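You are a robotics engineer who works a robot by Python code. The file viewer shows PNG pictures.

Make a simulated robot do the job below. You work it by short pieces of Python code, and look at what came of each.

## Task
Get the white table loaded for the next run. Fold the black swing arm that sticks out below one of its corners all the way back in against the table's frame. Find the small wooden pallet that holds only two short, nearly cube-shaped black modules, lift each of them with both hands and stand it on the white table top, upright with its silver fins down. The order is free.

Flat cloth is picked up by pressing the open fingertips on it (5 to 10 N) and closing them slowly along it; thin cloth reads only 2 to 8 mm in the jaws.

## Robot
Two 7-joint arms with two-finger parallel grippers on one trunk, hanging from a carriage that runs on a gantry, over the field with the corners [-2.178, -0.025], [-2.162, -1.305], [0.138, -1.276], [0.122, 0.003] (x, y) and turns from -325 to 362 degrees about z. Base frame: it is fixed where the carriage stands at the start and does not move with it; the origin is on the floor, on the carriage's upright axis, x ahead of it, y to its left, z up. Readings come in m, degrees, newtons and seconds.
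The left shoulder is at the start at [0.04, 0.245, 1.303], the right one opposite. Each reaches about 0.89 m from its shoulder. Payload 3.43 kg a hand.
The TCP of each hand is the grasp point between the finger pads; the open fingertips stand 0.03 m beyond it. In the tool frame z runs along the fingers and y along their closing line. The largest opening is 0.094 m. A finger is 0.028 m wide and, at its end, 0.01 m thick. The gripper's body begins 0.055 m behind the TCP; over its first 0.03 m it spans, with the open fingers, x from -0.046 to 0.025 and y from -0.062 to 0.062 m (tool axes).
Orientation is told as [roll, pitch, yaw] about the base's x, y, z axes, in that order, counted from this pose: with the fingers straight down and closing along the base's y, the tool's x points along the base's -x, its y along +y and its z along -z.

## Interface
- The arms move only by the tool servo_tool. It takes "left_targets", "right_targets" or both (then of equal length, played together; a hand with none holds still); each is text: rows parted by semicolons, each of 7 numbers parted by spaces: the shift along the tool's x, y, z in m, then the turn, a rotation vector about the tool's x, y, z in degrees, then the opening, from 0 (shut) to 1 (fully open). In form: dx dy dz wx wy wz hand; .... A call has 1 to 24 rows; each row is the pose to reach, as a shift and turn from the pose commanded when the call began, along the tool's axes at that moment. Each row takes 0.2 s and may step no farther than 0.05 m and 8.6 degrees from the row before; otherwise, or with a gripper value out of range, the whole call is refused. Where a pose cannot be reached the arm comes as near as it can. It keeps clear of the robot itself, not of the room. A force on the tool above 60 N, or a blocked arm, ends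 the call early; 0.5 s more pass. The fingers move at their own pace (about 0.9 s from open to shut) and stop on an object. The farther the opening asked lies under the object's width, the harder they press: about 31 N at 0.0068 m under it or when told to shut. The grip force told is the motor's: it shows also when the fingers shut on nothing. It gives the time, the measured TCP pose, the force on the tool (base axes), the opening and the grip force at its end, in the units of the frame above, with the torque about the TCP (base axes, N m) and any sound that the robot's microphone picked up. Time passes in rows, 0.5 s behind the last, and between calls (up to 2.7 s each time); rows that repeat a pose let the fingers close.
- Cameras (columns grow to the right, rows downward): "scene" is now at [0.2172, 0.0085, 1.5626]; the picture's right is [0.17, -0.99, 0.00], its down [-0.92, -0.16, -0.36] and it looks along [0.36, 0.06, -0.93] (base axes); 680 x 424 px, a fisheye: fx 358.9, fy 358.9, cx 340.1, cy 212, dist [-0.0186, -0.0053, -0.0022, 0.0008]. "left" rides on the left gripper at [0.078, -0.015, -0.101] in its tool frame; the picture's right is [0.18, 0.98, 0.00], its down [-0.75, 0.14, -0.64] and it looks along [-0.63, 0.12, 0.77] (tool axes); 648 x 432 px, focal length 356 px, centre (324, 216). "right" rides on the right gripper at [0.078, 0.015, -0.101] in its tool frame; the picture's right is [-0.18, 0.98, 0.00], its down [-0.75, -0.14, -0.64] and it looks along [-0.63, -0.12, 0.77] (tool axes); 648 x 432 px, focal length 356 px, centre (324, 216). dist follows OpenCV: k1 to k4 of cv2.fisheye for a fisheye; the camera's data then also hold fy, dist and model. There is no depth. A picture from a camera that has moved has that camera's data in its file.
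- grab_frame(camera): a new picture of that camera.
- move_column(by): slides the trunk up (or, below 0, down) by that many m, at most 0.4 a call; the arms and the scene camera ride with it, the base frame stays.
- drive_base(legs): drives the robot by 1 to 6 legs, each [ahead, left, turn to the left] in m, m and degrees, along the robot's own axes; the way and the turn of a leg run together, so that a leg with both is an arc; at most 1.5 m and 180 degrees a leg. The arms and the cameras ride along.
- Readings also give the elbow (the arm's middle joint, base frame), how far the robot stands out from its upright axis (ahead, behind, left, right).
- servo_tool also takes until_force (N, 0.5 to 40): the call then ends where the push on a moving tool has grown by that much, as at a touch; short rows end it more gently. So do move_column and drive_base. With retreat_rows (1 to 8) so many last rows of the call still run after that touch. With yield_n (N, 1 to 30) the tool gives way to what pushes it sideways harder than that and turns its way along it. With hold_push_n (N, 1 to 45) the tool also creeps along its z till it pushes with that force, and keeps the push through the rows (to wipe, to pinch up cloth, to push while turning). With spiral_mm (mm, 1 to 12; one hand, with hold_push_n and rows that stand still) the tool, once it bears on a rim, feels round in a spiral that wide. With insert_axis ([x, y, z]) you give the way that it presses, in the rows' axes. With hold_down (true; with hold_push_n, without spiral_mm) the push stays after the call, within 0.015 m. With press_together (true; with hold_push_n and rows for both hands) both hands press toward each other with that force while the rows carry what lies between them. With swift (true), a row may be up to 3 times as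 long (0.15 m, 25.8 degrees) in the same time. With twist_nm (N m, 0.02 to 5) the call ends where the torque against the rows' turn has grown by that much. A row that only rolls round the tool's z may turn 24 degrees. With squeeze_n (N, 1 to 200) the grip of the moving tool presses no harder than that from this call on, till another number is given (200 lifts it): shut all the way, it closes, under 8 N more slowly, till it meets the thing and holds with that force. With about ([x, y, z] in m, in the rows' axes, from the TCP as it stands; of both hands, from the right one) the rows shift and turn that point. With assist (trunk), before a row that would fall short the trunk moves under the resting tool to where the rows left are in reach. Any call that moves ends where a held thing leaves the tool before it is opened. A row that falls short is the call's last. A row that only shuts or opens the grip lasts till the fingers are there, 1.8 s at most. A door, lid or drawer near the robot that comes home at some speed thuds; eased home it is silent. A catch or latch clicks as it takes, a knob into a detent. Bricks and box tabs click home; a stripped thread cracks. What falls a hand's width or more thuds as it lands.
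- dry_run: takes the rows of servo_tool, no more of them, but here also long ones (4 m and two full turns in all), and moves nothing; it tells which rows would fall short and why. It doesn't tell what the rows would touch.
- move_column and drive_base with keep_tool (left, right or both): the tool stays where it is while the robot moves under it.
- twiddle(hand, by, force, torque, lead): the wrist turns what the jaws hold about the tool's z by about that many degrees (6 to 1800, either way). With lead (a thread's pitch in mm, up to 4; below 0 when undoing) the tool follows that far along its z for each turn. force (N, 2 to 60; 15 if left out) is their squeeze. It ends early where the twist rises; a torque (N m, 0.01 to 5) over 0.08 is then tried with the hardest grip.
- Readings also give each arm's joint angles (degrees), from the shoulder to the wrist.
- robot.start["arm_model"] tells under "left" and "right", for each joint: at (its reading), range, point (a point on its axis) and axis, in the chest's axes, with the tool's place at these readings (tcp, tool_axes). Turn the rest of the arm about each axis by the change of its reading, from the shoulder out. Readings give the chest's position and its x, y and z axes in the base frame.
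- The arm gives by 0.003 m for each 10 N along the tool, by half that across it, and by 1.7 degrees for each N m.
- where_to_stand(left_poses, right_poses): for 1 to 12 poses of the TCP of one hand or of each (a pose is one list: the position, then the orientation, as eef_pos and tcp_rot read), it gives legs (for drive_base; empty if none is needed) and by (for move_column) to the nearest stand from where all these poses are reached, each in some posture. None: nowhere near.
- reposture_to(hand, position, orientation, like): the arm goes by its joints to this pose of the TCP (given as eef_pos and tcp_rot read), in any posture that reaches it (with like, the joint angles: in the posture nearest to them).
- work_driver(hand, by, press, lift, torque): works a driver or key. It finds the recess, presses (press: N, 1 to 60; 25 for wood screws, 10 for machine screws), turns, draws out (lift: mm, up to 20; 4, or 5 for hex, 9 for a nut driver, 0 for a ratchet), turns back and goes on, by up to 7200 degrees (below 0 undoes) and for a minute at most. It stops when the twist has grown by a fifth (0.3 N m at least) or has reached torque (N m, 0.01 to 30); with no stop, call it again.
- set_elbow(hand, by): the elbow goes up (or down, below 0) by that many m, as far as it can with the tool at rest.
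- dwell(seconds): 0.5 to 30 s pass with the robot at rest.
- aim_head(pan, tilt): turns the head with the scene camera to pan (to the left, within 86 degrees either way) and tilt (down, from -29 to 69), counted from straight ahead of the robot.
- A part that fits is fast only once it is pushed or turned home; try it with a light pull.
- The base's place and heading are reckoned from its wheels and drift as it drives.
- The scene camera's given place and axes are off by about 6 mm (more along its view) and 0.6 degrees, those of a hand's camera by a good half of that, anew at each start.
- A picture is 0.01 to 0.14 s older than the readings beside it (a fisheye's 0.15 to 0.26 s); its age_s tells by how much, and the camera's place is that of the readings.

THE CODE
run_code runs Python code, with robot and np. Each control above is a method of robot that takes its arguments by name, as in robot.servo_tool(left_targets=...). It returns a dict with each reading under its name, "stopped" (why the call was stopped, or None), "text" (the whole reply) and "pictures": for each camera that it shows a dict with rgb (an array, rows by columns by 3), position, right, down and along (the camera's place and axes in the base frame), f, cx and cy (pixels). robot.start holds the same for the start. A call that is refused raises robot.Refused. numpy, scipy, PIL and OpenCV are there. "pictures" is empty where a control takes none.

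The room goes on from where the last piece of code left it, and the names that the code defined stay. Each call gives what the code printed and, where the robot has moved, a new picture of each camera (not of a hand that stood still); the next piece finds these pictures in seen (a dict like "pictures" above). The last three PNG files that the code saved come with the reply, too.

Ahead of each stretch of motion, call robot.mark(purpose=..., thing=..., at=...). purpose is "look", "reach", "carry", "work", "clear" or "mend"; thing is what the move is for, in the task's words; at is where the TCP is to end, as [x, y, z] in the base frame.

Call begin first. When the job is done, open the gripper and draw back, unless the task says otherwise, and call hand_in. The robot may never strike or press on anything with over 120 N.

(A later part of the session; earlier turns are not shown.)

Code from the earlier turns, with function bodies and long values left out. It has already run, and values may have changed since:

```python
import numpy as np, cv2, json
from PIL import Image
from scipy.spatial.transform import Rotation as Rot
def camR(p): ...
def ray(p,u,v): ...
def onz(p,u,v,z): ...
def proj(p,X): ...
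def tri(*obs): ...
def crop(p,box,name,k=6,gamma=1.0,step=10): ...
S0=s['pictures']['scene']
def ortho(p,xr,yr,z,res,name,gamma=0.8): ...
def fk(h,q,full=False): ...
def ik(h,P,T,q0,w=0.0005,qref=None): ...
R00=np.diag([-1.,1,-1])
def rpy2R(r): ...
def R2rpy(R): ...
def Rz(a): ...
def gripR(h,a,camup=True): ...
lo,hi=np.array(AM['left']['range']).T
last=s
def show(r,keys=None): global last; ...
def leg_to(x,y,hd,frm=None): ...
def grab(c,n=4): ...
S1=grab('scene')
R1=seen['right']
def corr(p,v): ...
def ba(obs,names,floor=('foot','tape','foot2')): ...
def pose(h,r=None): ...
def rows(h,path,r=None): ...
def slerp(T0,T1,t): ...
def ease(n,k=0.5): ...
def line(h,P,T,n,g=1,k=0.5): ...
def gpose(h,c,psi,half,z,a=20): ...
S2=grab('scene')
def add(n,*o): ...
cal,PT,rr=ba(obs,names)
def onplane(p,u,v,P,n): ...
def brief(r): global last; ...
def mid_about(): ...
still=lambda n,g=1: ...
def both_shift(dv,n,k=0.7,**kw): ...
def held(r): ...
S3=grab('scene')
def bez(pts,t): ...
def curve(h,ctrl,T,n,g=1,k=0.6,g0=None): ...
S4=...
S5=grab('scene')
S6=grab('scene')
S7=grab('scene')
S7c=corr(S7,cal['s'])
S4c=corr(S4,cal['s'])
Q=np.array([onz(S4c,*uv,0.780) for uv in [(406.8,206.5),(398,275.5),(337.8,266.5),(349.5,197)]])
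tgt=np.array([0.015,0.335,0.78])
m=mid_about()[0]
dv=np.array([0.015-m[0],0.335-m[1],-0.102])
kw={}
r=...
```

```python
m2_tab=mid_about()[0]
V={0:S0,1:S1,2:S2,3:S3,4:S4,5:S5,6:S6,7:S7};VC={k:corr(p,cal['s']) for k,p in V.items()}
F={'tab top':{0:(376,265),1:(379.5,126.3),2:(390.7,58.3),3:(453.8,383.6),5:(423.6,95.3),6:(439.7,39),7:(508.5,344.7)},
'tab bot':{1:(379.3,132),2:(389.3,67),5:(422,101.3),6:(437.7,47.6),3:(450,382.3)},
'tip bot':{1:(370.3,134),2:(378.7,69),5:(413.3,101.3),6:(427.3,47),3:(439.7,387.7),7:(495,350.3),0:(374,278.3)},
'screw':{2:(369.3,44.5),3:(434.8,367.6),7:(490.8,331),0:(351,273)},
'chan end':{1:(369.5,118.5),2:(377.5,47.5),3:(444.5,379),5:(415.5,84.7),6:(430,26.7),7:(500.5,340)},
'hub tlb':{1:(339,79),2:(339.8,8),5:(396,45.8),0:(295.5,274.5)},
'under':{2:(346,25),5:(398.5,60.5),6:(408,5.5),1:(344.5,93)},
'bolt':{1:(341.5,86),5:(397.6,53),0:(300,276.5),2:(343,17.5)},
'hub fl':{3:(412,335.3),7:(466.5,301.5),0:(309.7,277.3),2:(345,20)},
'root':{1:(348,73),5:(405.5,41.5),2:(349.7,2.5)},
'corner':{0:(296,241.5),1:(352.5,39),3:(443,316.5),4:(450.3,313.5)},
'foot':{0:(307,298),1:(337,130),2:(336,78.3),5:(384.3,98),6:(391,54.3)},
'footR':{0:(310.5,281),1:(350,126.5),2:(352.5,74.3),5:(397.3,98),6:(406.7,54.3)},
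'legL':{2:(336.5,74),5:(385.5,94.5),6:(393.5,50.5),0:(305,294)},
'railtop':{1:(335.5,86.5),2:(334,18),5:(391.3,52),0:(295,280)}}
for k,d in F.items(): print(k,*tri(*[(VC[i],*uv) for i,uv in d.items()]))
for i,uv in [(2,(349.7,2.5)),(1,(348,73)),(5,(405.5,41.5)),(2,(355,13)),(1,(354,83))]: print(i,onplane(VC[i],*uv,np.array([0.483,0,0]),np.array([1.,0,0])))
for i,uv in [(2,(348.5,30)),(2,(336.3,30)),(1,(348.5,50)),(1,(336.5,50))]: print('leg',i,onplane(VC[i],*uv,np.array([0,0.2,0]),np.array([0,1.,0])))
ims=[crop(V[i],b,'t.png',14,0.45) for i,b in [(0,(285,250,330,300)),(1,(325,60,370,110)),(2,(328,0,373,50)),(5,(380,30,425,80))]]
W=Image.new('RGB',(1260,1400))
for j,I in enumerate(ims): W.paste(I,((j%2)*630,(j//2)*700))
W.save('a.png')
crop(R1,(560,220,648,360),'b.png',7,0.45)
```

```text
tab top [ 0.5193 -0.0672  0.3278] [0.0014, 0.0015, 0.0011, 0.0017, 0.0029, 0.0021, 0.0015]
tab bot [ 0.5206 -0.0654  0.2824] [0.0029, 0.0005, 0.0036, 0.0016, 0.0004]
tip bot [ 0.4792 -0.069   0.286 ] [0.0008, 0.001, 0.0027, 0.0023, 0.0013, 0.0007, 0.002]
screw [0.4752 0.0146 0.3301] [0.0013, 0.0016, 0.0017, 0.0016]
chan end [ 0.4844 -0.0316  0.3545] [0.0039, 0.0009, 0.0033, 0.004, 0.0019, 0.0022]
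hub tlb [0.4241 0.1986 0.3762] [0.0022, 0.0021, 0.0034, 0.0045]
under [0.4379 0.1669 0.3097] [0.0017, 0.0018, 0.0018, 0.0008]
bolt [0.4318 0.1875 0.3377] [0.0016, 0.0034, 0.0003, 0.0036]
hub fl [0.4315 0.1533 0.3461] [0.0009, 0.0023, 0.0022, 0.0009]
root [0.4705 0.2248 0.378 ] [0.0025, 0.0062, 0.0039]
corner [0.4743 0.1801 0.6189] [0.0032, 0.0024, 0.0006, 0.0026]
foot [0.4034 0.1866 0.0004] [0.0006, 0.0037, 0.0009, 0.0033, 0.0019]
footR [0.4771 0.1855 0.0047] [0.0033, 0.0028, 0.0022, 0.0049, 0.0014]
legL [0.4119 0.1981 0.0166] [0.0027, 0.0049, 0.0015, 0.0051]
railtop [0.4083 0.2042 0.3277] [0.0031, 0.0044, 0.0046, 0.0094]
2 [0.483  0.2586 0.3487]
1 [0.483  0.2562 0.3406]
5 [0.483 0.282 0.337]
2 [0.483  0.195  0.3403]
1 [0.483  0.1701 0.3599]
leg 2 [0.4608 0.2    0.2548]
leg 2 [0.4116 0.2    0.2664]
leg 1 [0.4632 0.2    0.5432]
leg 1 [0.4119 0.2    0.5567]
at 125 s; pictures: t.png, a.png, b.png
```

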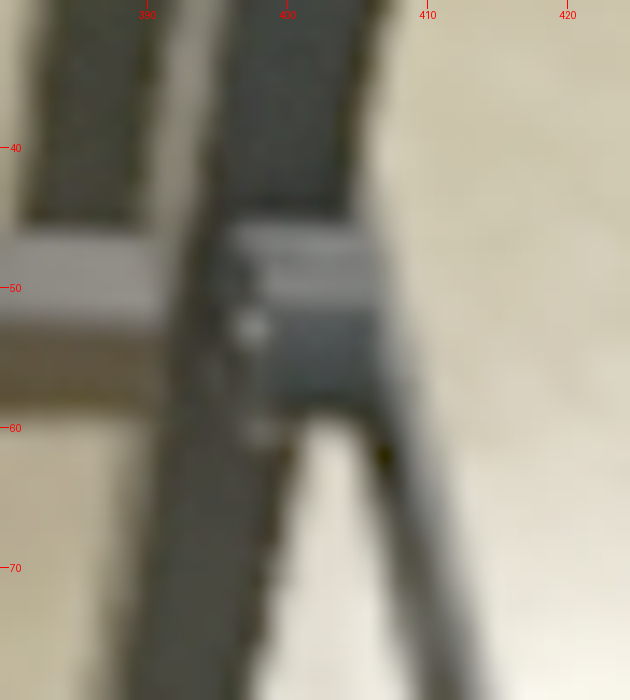

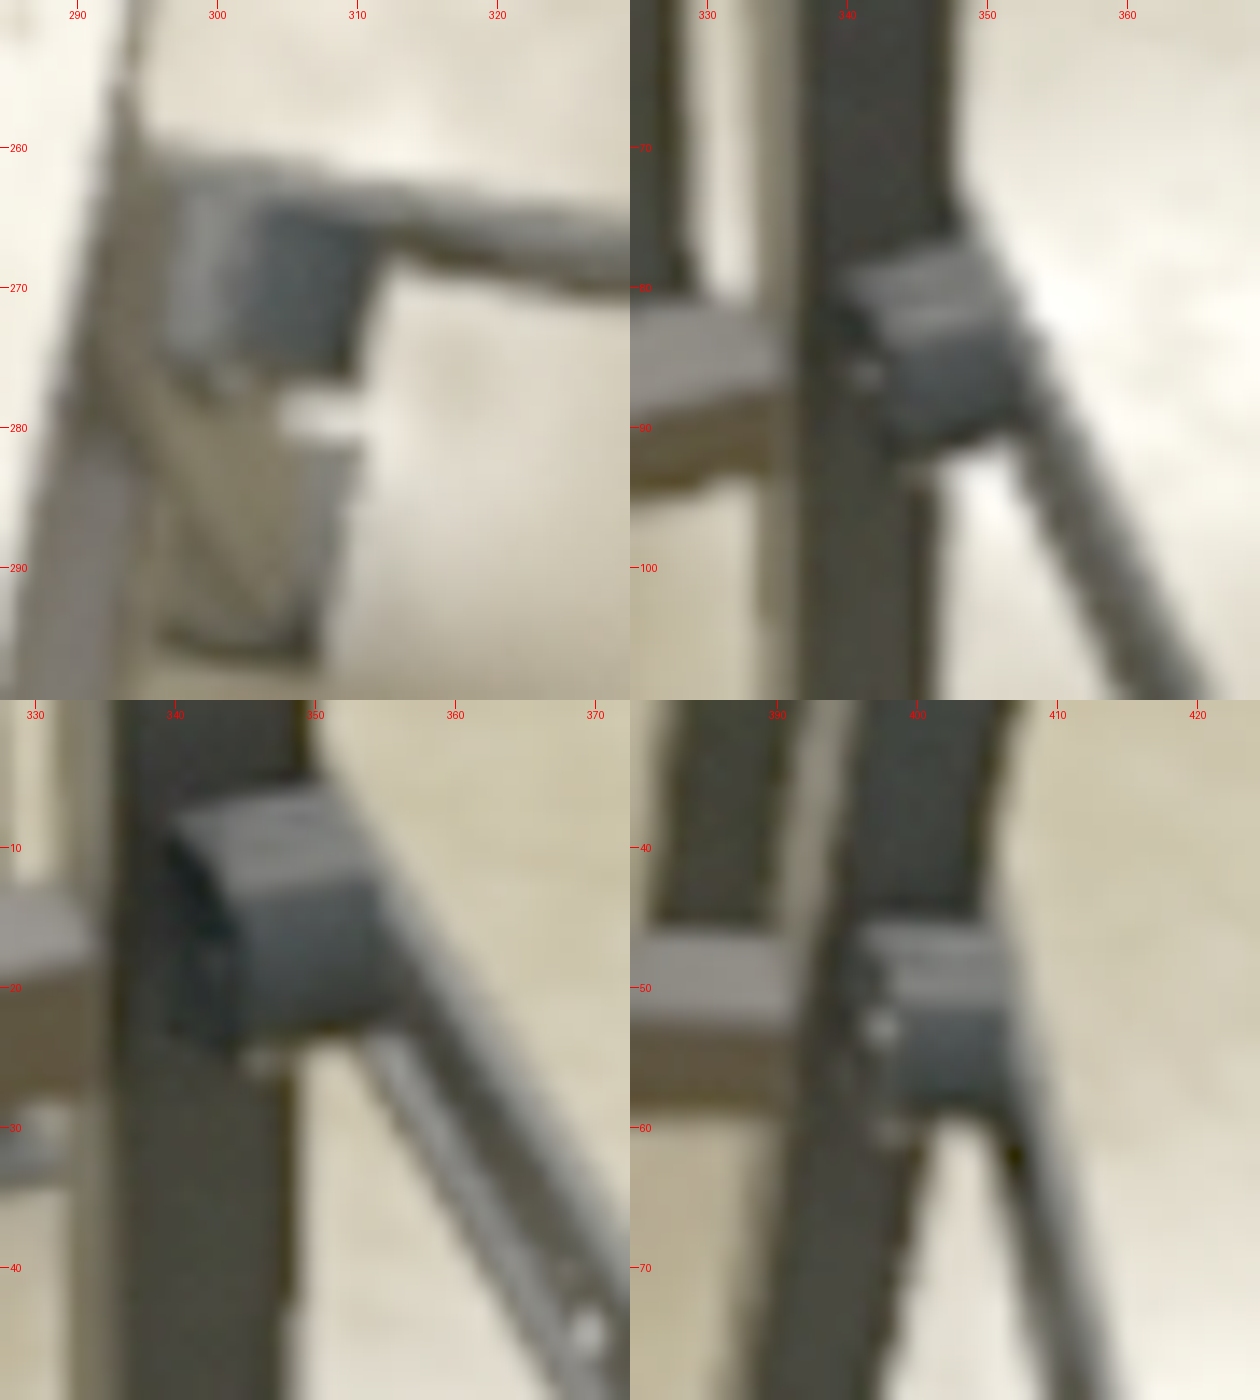

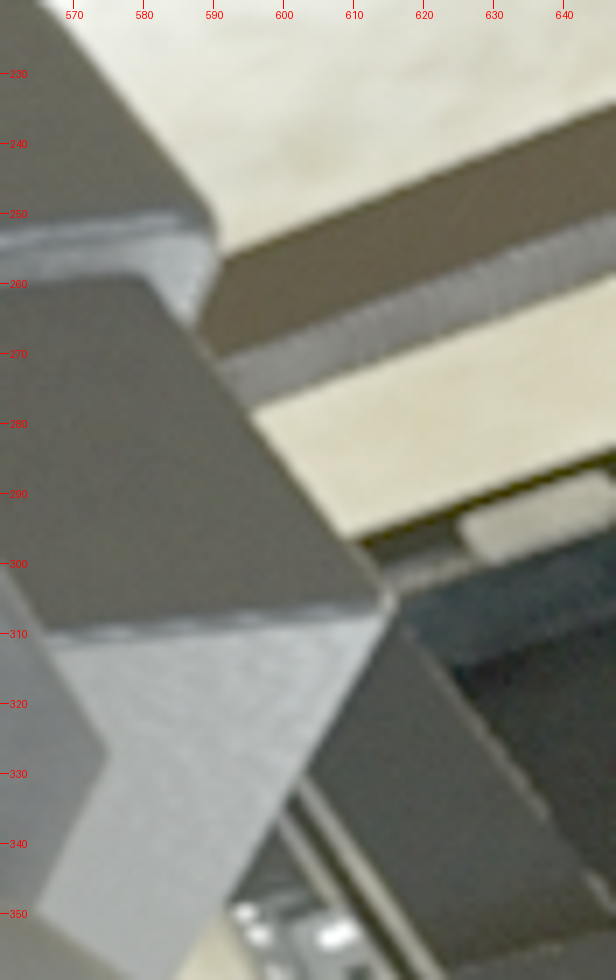

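```python
def Rx(a): return Rot.from_euler('x',a,degrees=True).as_matrix()
def Tsw(tilt,yaw=0): return Rz(yaw)@Rx(tilt)@Rz(90)@R00
st=np.array([0.115,-0.27,0.88]);hd=90
def ikb(h,P,T,q0):
    return ik(h,Rz(-hd)@(np.array(P)-st),Rz(-hd)@T,q0,qref=(lo+hi)/2)
q=np.array(last['right_joint angles'])
for nm,P,T in [('look',(0.52,-0.07,0.46),Tsw(30,8)),('grip',(0.482,0.0,0.335),Tsw(40)),('grip70',(0.482,0.0,0.335),Tsw(70)),('up',(0.482,0.17,0.52),Tsw(70)),('down',(0.482,0.18,0.16),Tsw(50)),('down70',(0.482,0.18,0.16),Tsw(70)),('side',(0.30,0.17,0.335),Tsw(40,0))]:
    q,e,er=ikb('right',P,T,q);print(nm,q.round(0),round(e,3),round(er,1),Rz(hd)@fk('right',q,True)[2][3]+st,T[:,2])
x0,y0,h0=last['robot x, y, heading'];B=np.array([x0,y0,0])
def now(P): return B+Rz(h0-hd)@(np.array(P)-st*[1,1,0])+[0,0,0.4]
kw={}
P0,T0=pose('right');o=Rz(h0)@[0,-1,0];f=Rz(h0)@[1,0,0]
Pr_=now((0.52,-0.07,0.46));Tr_=Rz(h0-hd)@Tsw(30,8)
n=17;ts=ease(n,0.6)
pr=[(bez([P0,P0+o*0.09-f*0.01+[0,0,0.01],P0+o*0.16-f*0.14+[0,0,0.08],Pr_],t),slerp(T0,Tr_,max(0,(t-0.06)/0.94)),1) for t in ts]
P0l,T0l=pose('left')
pl=curve('left',[P0l-o*0.09,P0l-o*0.12-f*0.12+[0,0,0.04],P0l-o*0.12-f*0.21+[0,0,0.06]],T0l,n)
for (P,T,_),(Pl,_,_) in zip(pr,pl): print(Rz(-h0)@(P+0.03*T[:,2]-m2_tab),(P+T@[0.078,0.015,-0.101])[2].round(3),Rz(-h0)@(Pl-m2_tab))
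kw=dict(left_targets=rows('left',pl),right_targets=rows('right',pr))
print(max(np.degrees(Rot.from_matrix(a[1].T@b[1]).magnitude()) for a,b in zip(pr,pr[1:])))
print(robot.dry_run(**kw)['text'])
```

```text
look [ -2. 104. -82. 137.  27. -26.  70.] 0.0 0.0 [ 0.697  -0.224   0.9346] [-0.0696  0.4951 -0.866 ]
grip [-49.  39.  -4. 115.   4. -25.  38.] 0.0 0.0 [ 0.573  -0.4089  0.6828] [ 0.      0.6428 -0.766 ]
grip70 [-48.  27.  -7. 100.  19.  15.  26.] 0.0 0.0 [ 0.5094 -0.4339  0.6515] [ 0.      0.9397 -0.342 ]
up [-34.  36.   4. 123.   5. -22.  34.] 0.0 0.0 [ 0.5598 -0.3588  0.6356] [ 0.      0.9397 -0.342 ]
down [-1. 15. -7. 48. -4.  5. 16.] 0.0 0.0 [ 0.4471 -0.2054  0.5517] [ 0.      0.766  -0.6428]
down70 [14. 11. -7. 10. -0. 46. 13.] 0.001 0.3 [ 0.4194 -0.1181  0.564 ] [ 0.      0.9397 -0.342 ]
side [-10.  21. -31. 101.  17. -48.  23.] 0.0 0.0 [ 0.4683 -0.2605  0.5585] [ 0.      0.6428 -0.766 ]
[-0.0009 -0.0861  0.0008] 0.717 [-0.0012  0.1139  0.0113]
[-0.0032 -0.0968  0.0026] 0.72 [-0.0026  0.1241  0.0117]
[-0.006  -0.1104  0.0048] 0.727 [-0.0058  0.1359  0.0128]
[-0.0112 -0.1261  0.0082] 0.737 [-0.0114  0.1486  0.0146]
[-0.019  -0.1441  0.013 ] 0.749 [-0.0199  0.1614  0.0174]
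[-0.0294 -0.164   0.0191] 0.763 [-0.0315  0.1738  0.021 ]
[-0.0423 -0.1859  0.0264] 0.779 [-0.0459  0.1852  0.0256]
[-0.057  -0.2097  0.0347] 0.796 [-0.0629  0.1953  0.0308]
[-0.0729 -0.2355  0.0434] 0.814 [-0.0817  0.2039  0.0366]
[-0.0891 -0.2629  0.0523] 0.832 [-0.1018  0.2109  0.0425]
[-0.1047 -0.2916  0.061 ] 0.849 [-0.1222  0.2163  0.0484]
[-0.119  -0.3211  0.069 ] 0.864 [-0.1421  0.2203  0.0539]
[-0.1314 -0.3505  0.076 ] 0.877 [-0.1607  0.223   0.0589]
[-0.1415 -0.3788  0.0818] 0.889 [-0.1774  0.2247  0.0632]
[-0.1493 -0.4047  0.0865] 0.898 [-0.1916  0.2256  0.0667]
[-0.1548 -0.4267  0.0899] 0.904 [-0.2028  0.226   0.0693]
[-0.1583 -0.4434  0.0922] 0.908 [-0.2109  0.2261  0.0711]
7.336488160347556
every row is in reach
at 125 s; pictures: scene
```

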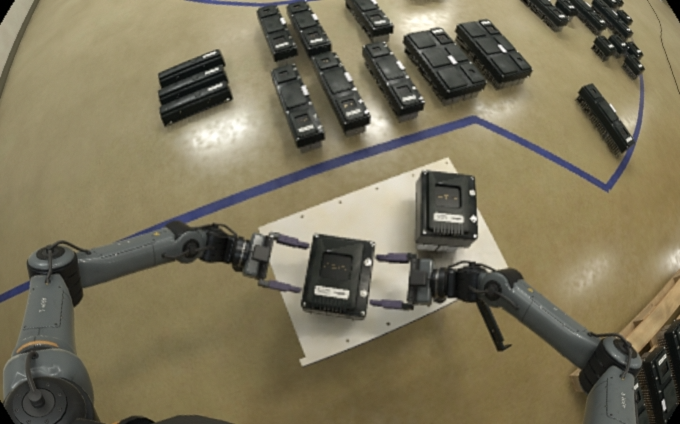

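```python
st=np.array([0.112,-0.30,0.88])
Pr_=now((0.515,-0.06,0.44));Tr_=Rz(h0-hd)@Tsw(35,6)
pr=[(bez([P0,P0+o*0.09-f*0.01+[0,0,0.01],P0+o*0.16-f*0.14+[0,0,0.08],Pr_],t),slerp(T0,Tr_,max(0,(t-0.06)/0.94)),1) for t in ts]
kw=dict(left_targets=rows('left',pl),right_targets=rows('right',pr))
d=robot.dry_run(**kw)['text'];print(d)
if 'every row' in d:
    robot.mark(purpose='clear',thing='second short black module',at=[float(x) for x in Pr_])
    r=brief(robot.servo_tool(**kw))
    S8=grab('scene');crop(S8,(220,130,560,400),'a.png',4,0.7,20)
    if not r['stopped']:
        robot.mark(purpose='reach',thing='black swing arm',at=[0.515,-0.06,0.84])
        r=show(robot.drive_base(legs=[leg_to(st[0],st[1],90)]))
```

```text
every row is in reach
clock: 129.2
left_eef_pos: [-0.2841, 0.2742, 0.8123]
left_tcp_rot: [-0.3, -68.5, -29.9]
left_force: [-0.4, -0.5, -0.2]
left_moment: [0.03, -0.04, 0.0]
left_finger_gap: 0.0937
left_joint angles: [21.6, 82.0, -94.2, 108.8, -6.3, 42.1, 12.7]
right_eef_pos: [0.3266, -0.0059, 0.84]
right_tcp_rot: [-0.4, -35.2, 64.6]
right_force: [1.3, -0.3, -0.6]
right_moment: [0.01, -0.02, 0.01]
right_finger_gap: 0.0943
right_joint angles: [-7.7, 97.5, -73.3, 131.7, 30.2, -28.5, 70.5]
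trunk travel left (down, up): [-0.433, 0.348]
robot x, y, heading: [-0.1418, -0.0021, 58.7]
chest position: [-0.1403, -0.0015, 1.2821]
--
clock: 132.2
left_eef_pos: [-0.1534, -0.1383, 0.8132]
left_tcp_rot: [-0.3, -68.5, 0.9]
left_force: [-0.2, -0.4, 0.2]
left_moment: [0.03, 0.0, 0.02]
left_finger_gap: 0.0937
left_grip_force: 0.1
left_joint angles: [21.6, 82.0, -94.2, 108.9, -6.4, 42.1, 12.7]
left_elbow: [-0.4639, -0.2315, 1.2052]
right_eef_pos: [0.5139, -0.0671, 0.8407]
right_tcp_rot: [-0.4, -35.2, 95.4]
right_force: [0.1, -0.6, 0.1]
right_moment: [-0.01, 0.01, 0.0]
right_finger_gap: 0.0943
right_grip_force: 0.1
right_joint angles: [-7.7, 97.5, -73.3, 131.7, 30.2, -28.5, 70.4]
right_elbow: [0.6983, -0.2615, 1.294]
trunk travel left (down, up): [-0.433, 0.348]
robot x, y, heading: [0.1106, -0.3049, 89.2]
stands out: [0.274, 0.094, 0.645, 0.657]
chest position: [0.1094, -0.3031, 1.2792]
chest axes: [[0.011, 0.9999, 0.0001], [-0.9999, 0.011, 0.0001], [0.0001, -0.0001, 1.0]]
head pan, tilt: [9.7, 68.8]
at 132 s; pictures: scene, right, left, a.png
```

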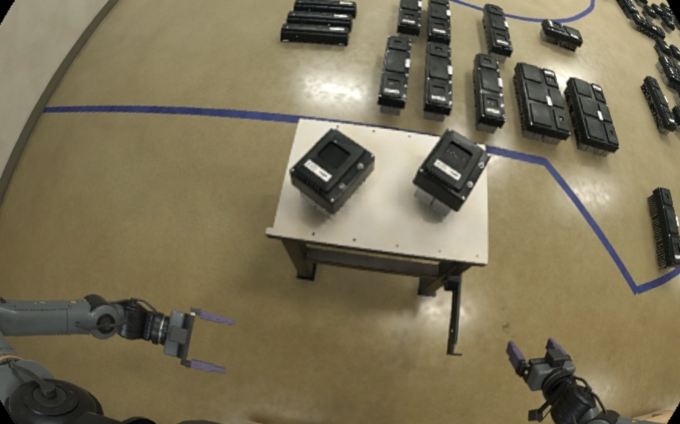

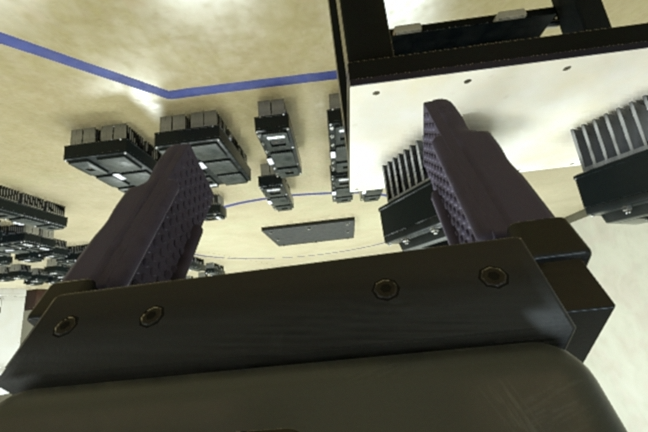

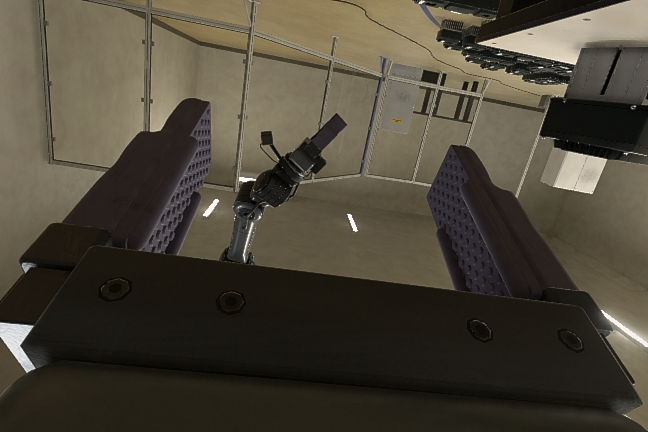

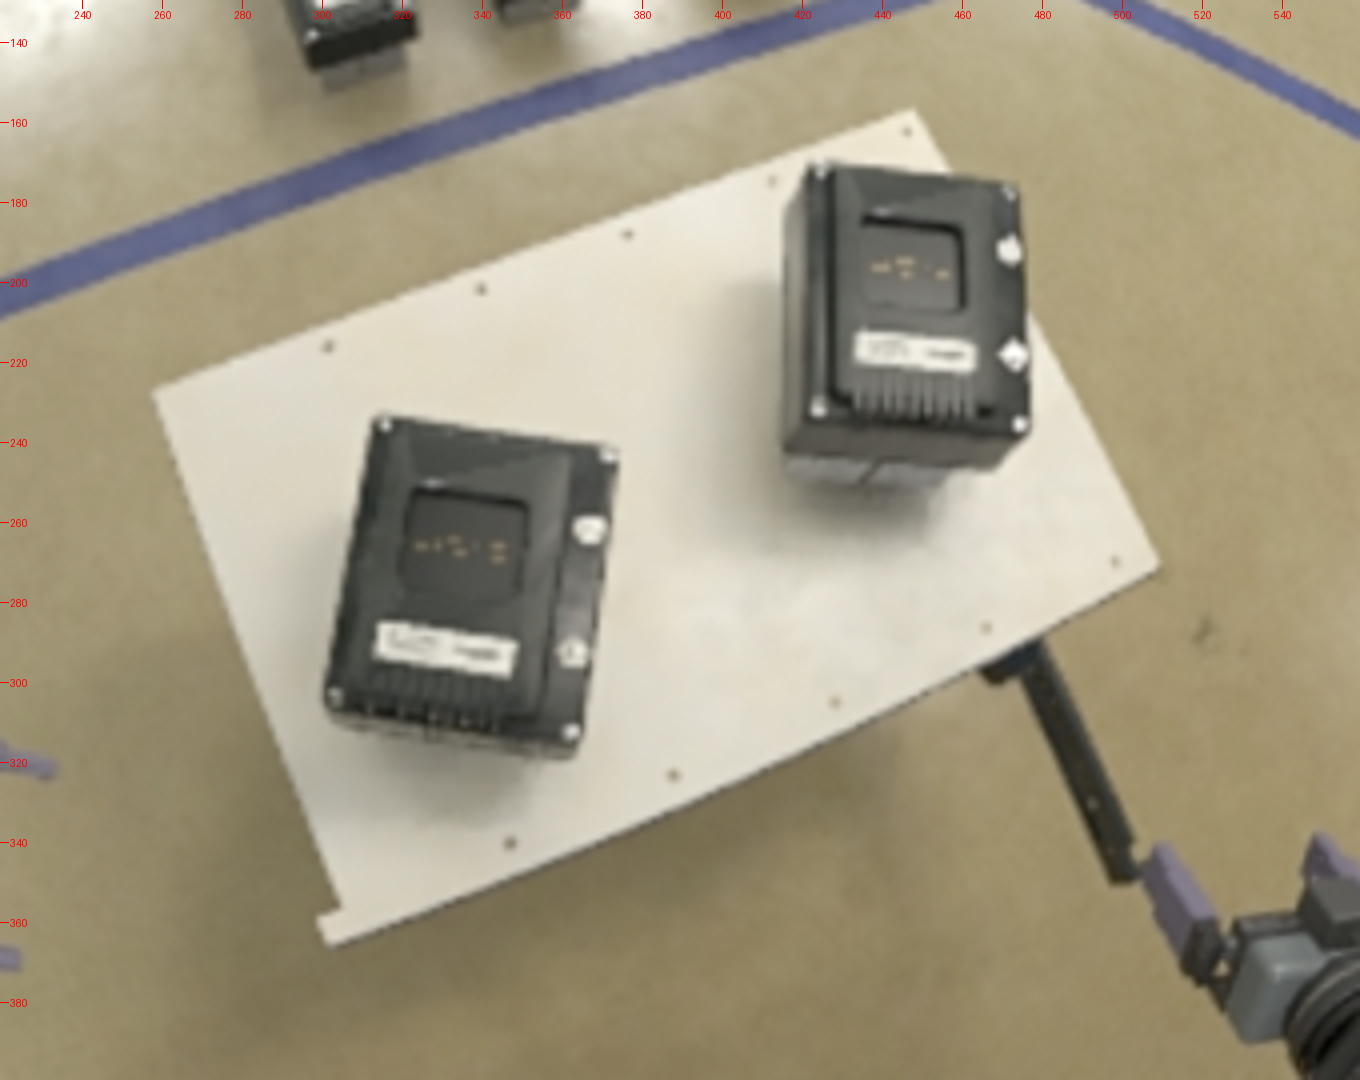

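```python
S9=grab('scene');R9=grab('right')
robot.mark(purpose='reach',thing='black swing arm',at=[0.514,-0.067,0.44])
r=brief(robot.move_column(by=-0.4))
S10=grab('scene');R10=grab('right',8);L10=grab('left',8)
crop(R10,(240,0,440,270),'a.png',5,0.45)
crop(S10,(430,190,540,350),'b.png',8,0.45)
print(proj(L10,[[0.45,0.18,0.34],[0.48,-0.07,0.3]]))
crop(L10,(240,20,540,200),'c.png',5,0.45)
```

```text
clock: 137.4
left_eef_pos: [-0.1524, -0.1402, 0.4138]
left_tcp_rot: [-0.3, -68.5, 1.0]
left_force: [0.5, 0.1, -0.9]
left_moment: [0.01, 0.04, 0.02]
left_finger_gap: 0.0937
left_joint angles: [21.9, 81.9, -94.6, 108.7, -6.3, 42.1, 12.8]
right_eef_pos: [0.516, -0.0678, 0.4407]
right_tcp_rot: [-0.4, -35.2, 95.4]
right_force: [-0.5, 0.1, 0.7]
right_moment: [0.02, 0.03, 0.0]
right_finger_gap: 0.0943
right_joint angles: [-8.2, 97.4, -72.8, 131.5, 30.2, -28.5, 70.4]
trunk travel left (down, up): [-0.033, 0.748]
robot x, y, heading: [0.1108, -0.305, 89.2]
chest position: [0.1116, -0.3046, 0.881]
--
[[462.9762 104.8526]
 [343.5327  60.6895]]
at 137 s; pictures: scene, right, left, a.png, b.png, c.png
```

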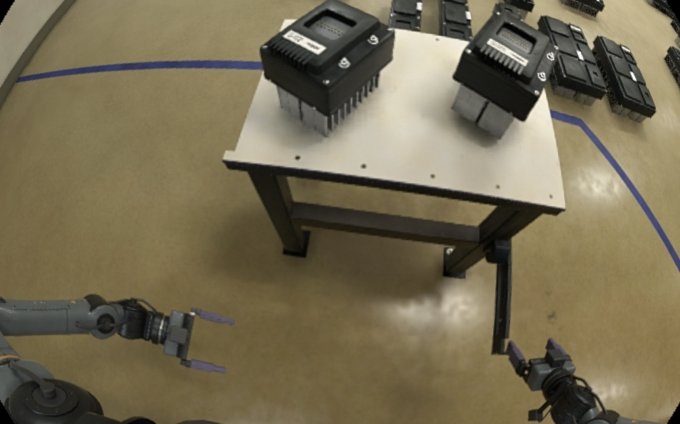

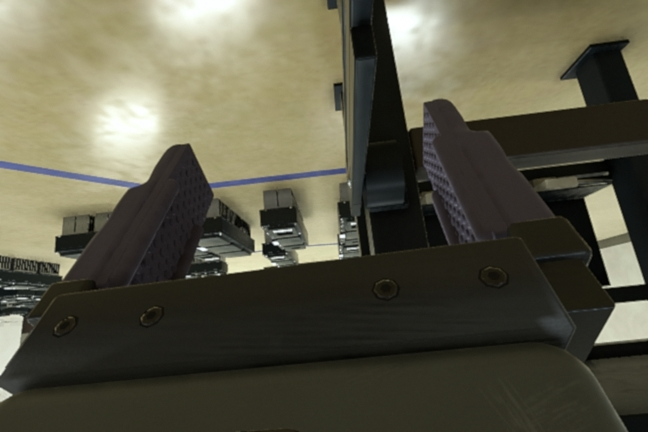

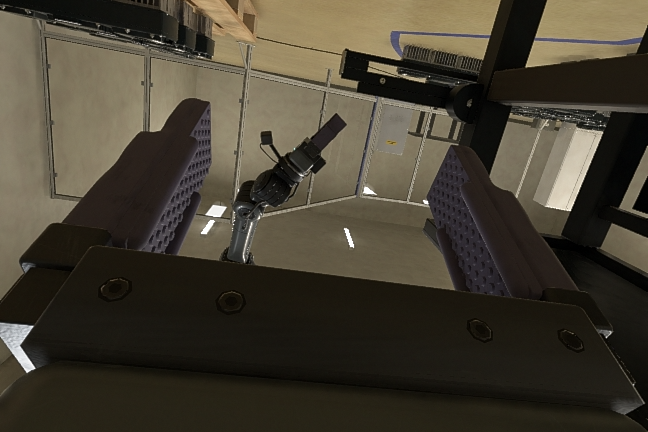

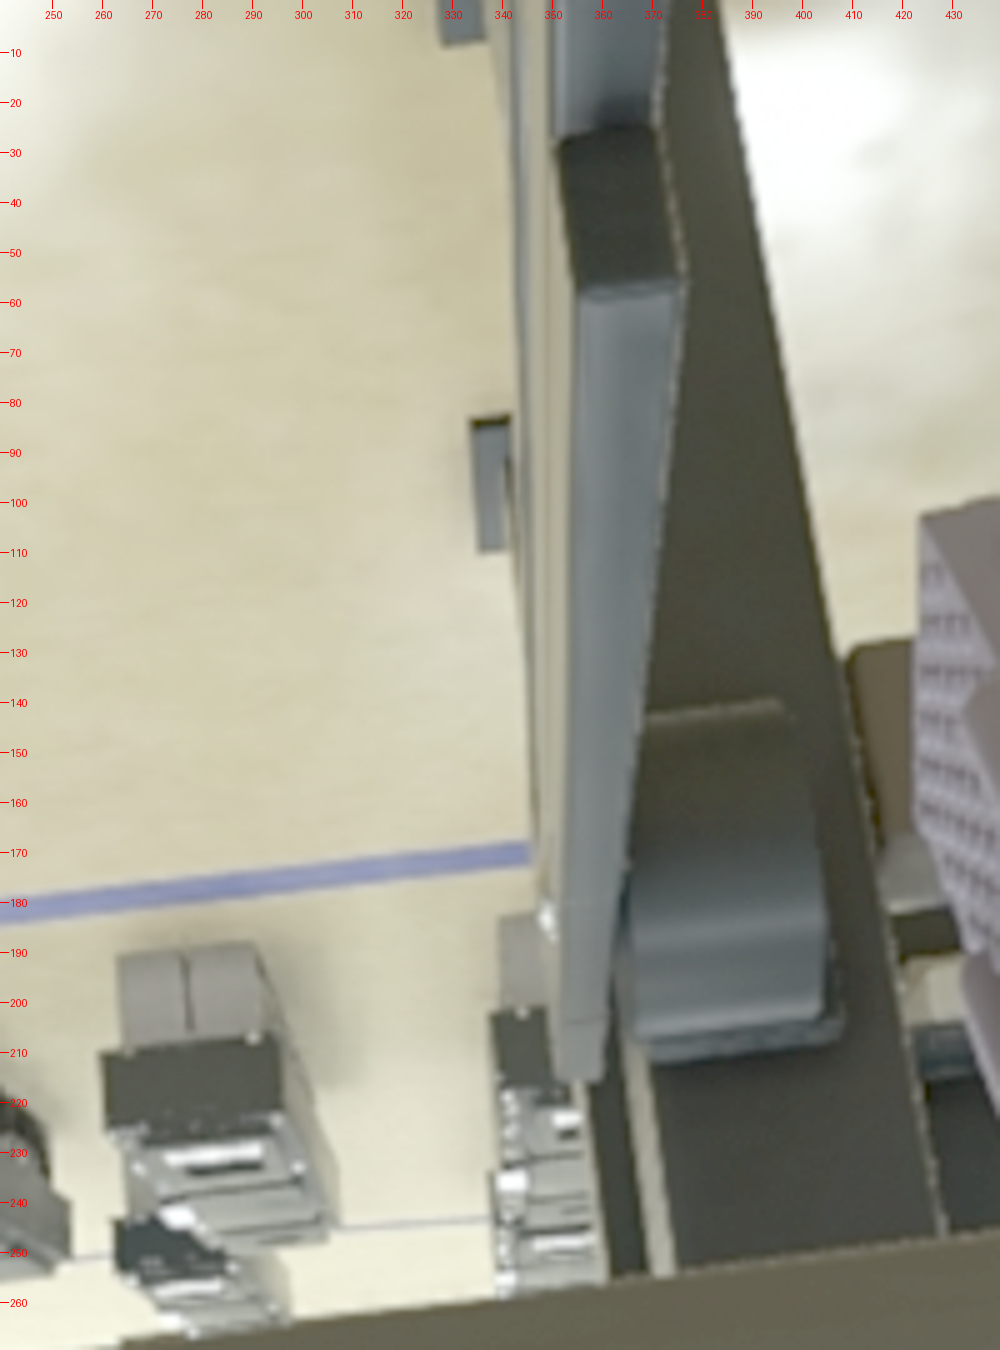

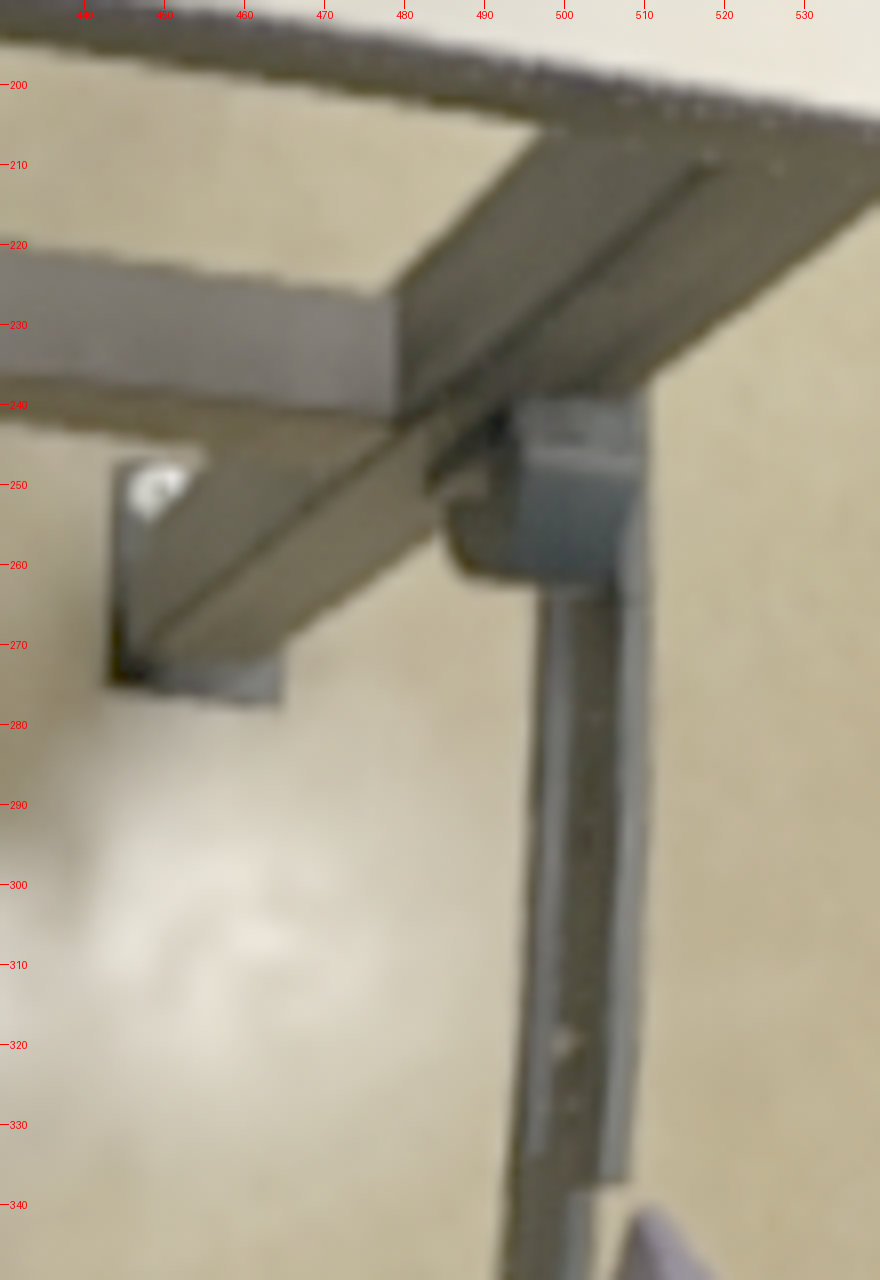

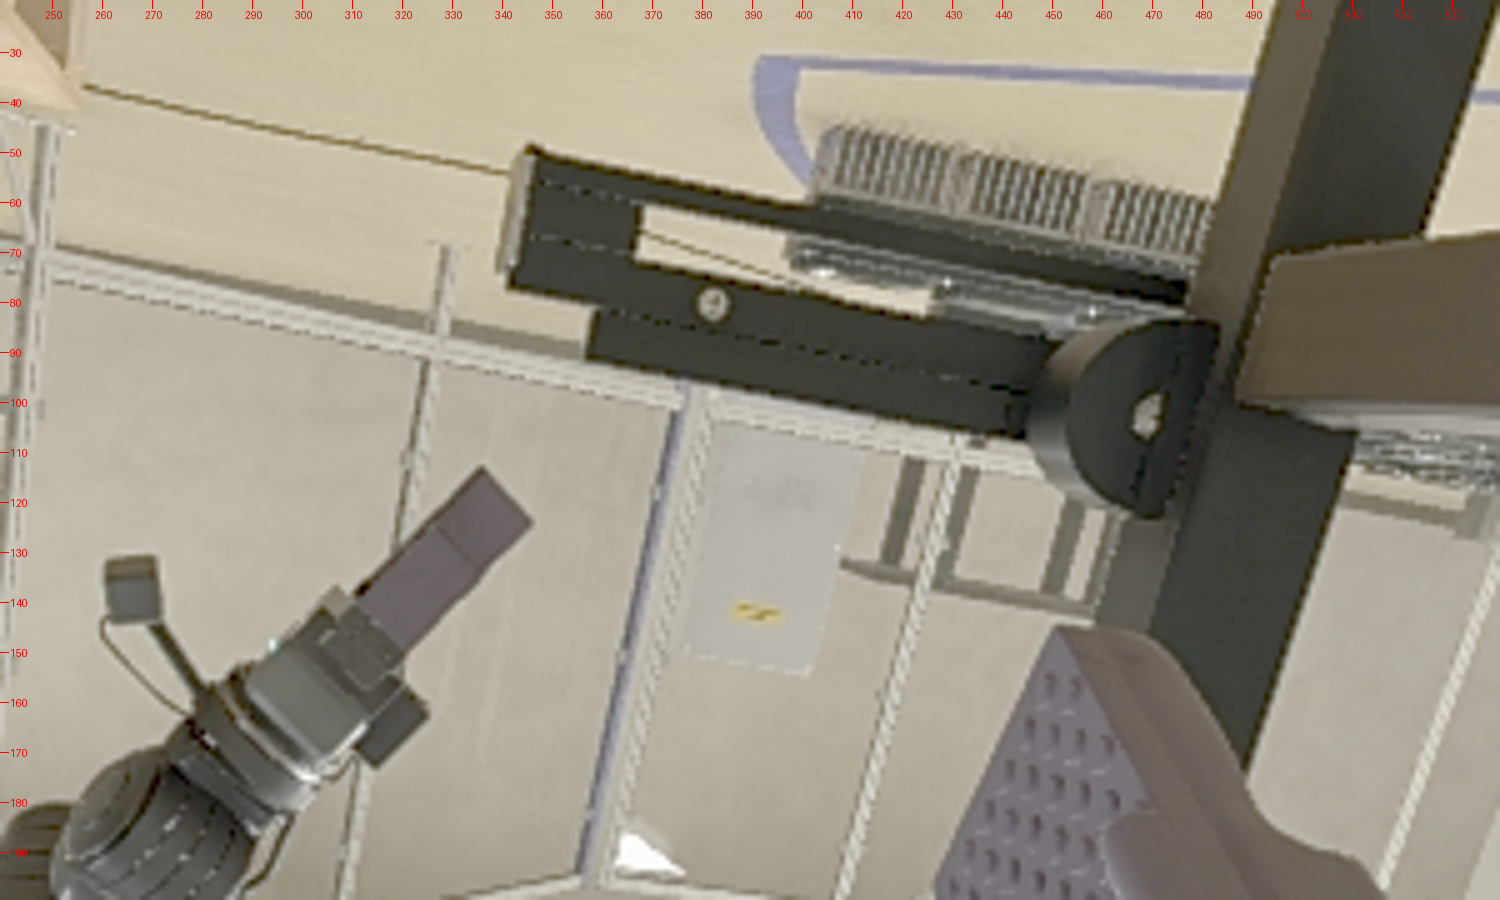

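```python
R10c=corr(R10,cal['r']);L10c=corr(L10,cal['l']);S10c=corr(S10,cal['s']);S9c=corr(S9,cal['s'])
for Rr,Ll in((R10c,L10c),(R10,L10)):
    X,e=tri((Rr,376,55.5),(Ll,356.5,91));print('chan end top inner',X,e,tri((Rr,376,55.5),(Ll,356.5,91),(S10c,504.5,337.3)))
    for nm,uv in dict(end_out=(354,58.5),seam_o=(350.8,204.5),seam_i=(361,203.5),root_o=(351,216),root_i=(360,215.5)).items(): print(nm,onz(Rr,*uv,X[2]))
    for x in(0.486,0.489,0.492): print('shiny',onplane(Rr,349,183,np.array([x,0,0]),np.array([1.,0,0])))
    for z in(0.32,0.33,0.34): print('shiny',onz(Rr,349,183,z))
    for nm,uv in dict(tipbot=(345.5,48.5),tiptop=(341,77),step=(358.5,80.5),screw=(382,80),slot1=(368,60.5),slot2=(366.5,72),botroot=(477,74),toproot=(444,107.5)).items(): print(nm,onplane(Ll,*uv,X,np.array([1.,0,0])))
    print('hub bolt',onplane(Ll,469,102.5,np.array([0.427,0,0]),np.array([1.,0,0])))
    print('leg',onplane(Rr,375,255,np.array([0,0.2,0]),np.array([0,1.,0])),onplane(Rr,429,248,np.array([0,0.2,0]),np.array([0,1.,0])), 'plate',tri((Rr,408,207.5),(Ll,471.5,123.3)))
crop(R10,(325,150,415,260),'a.png',11,0.5)
crop(R9,(300,0,420,110),'b.png',8,0.4)
crop(L10,(420,0,648,260),'c.png',5,0.4)
```

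```text
chan end top inner [ 0.4778 -0.0311  0.3549] [0.0, 0.0] (array([ 0.4786, -0.0306,  0.3551]), [0.0009, 0.0003, 0.0011])
end_out [ 0.4893 -0.0309  0.3549]
seam_o [0.488  0.2378 0.3549]
seam_i [0.4751 0.2385 0.3549]
root_o [0.487  0.2953 0.3549]
root_i [0.4742 0.2981 0.3549]
shiny [0.486  0.2558 0.3199]
shiny [0.489  0.1937 0.3422]
shiny [0.492  0.1316 0.3645]
shiny [0.486  0.2557 0.32  ]
shiny [0.4874 0.2278 0.33  ]
shiny [0.4887 0.1999 0.34  ]
tipbot [ 0.4778 -0.0681  0.2825]
tiptop [ 0.4778 -0.067   0.3347]
step [ 0.4778 -0.0311  0.3349]
screw [0.4778 0.0156 0.3256]
slot1 [ 0.4778 -0.0201  0.2955]
slot2 [ 0.4778 -0.0185  0.3166]
botroot [0.4778 0.2064 0.2798]
toproot [0.4778 0.1568 0.3547]
hub bolt [0.427  0.1825 0.3389]
leg [0.4702 0.2    0.4263] [0.4111 0.2    0.425 ] plate (array([0.4265, 0.1996, 0.3764]), [0.0006, 0.0006])
chan end top inner [ 0.4814 -0.0321  0.3517] [0.0016, 0.0016] (array([ 0.4813, -0.031 ,  0.3514]), [0.0011, 0.0023, 0.0014])
end_out [ 0.4926 -0.0295  0.3517]
seam_o [0.491  0.2387 0.3517]
seam_i [0.4782 0.2393 0.3517]
root_o [0.49   0.2954 0.3517]
root_i [0.4772 0.2982 0.3517]
shiny [0.486  0.3169 0.2947]
shiny [0.489  0.2568 0.3165]
shiny [0.492  0.1967 0.3383]
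shiny [0.4895 0.2472 0.32  ]
shiny [0.4909 0.2196 0.33  ]
shiny [0.4922 0.192  0.34  ]
tipbot [ 0.4814 -0.0702  0.2777]
tiptop [ 0.4814 -0.0692  0.3301]
step [ 0.4814 -0.0331  0.3303]
screw [0.4814 0.0138 0.321 ]
slot1 [ 0.4814 -0.022   0.2908]
slot2 [ 0.4814 -0.0205  0.3119]
botroot [0.4814 0.2056 0.2752]
toproot [0.4814 0.1557 0.3504]
hub bolt [0.427 0.18  0.335]
leg [0.4734 0.2    0.4235] [0.4143 0.2    0.4222] plate (array([0.4298, 0.1989, 0.3731]), [0.0013, 0.0013])
at 137 s; pictures: a.png, b.png, c.png
```

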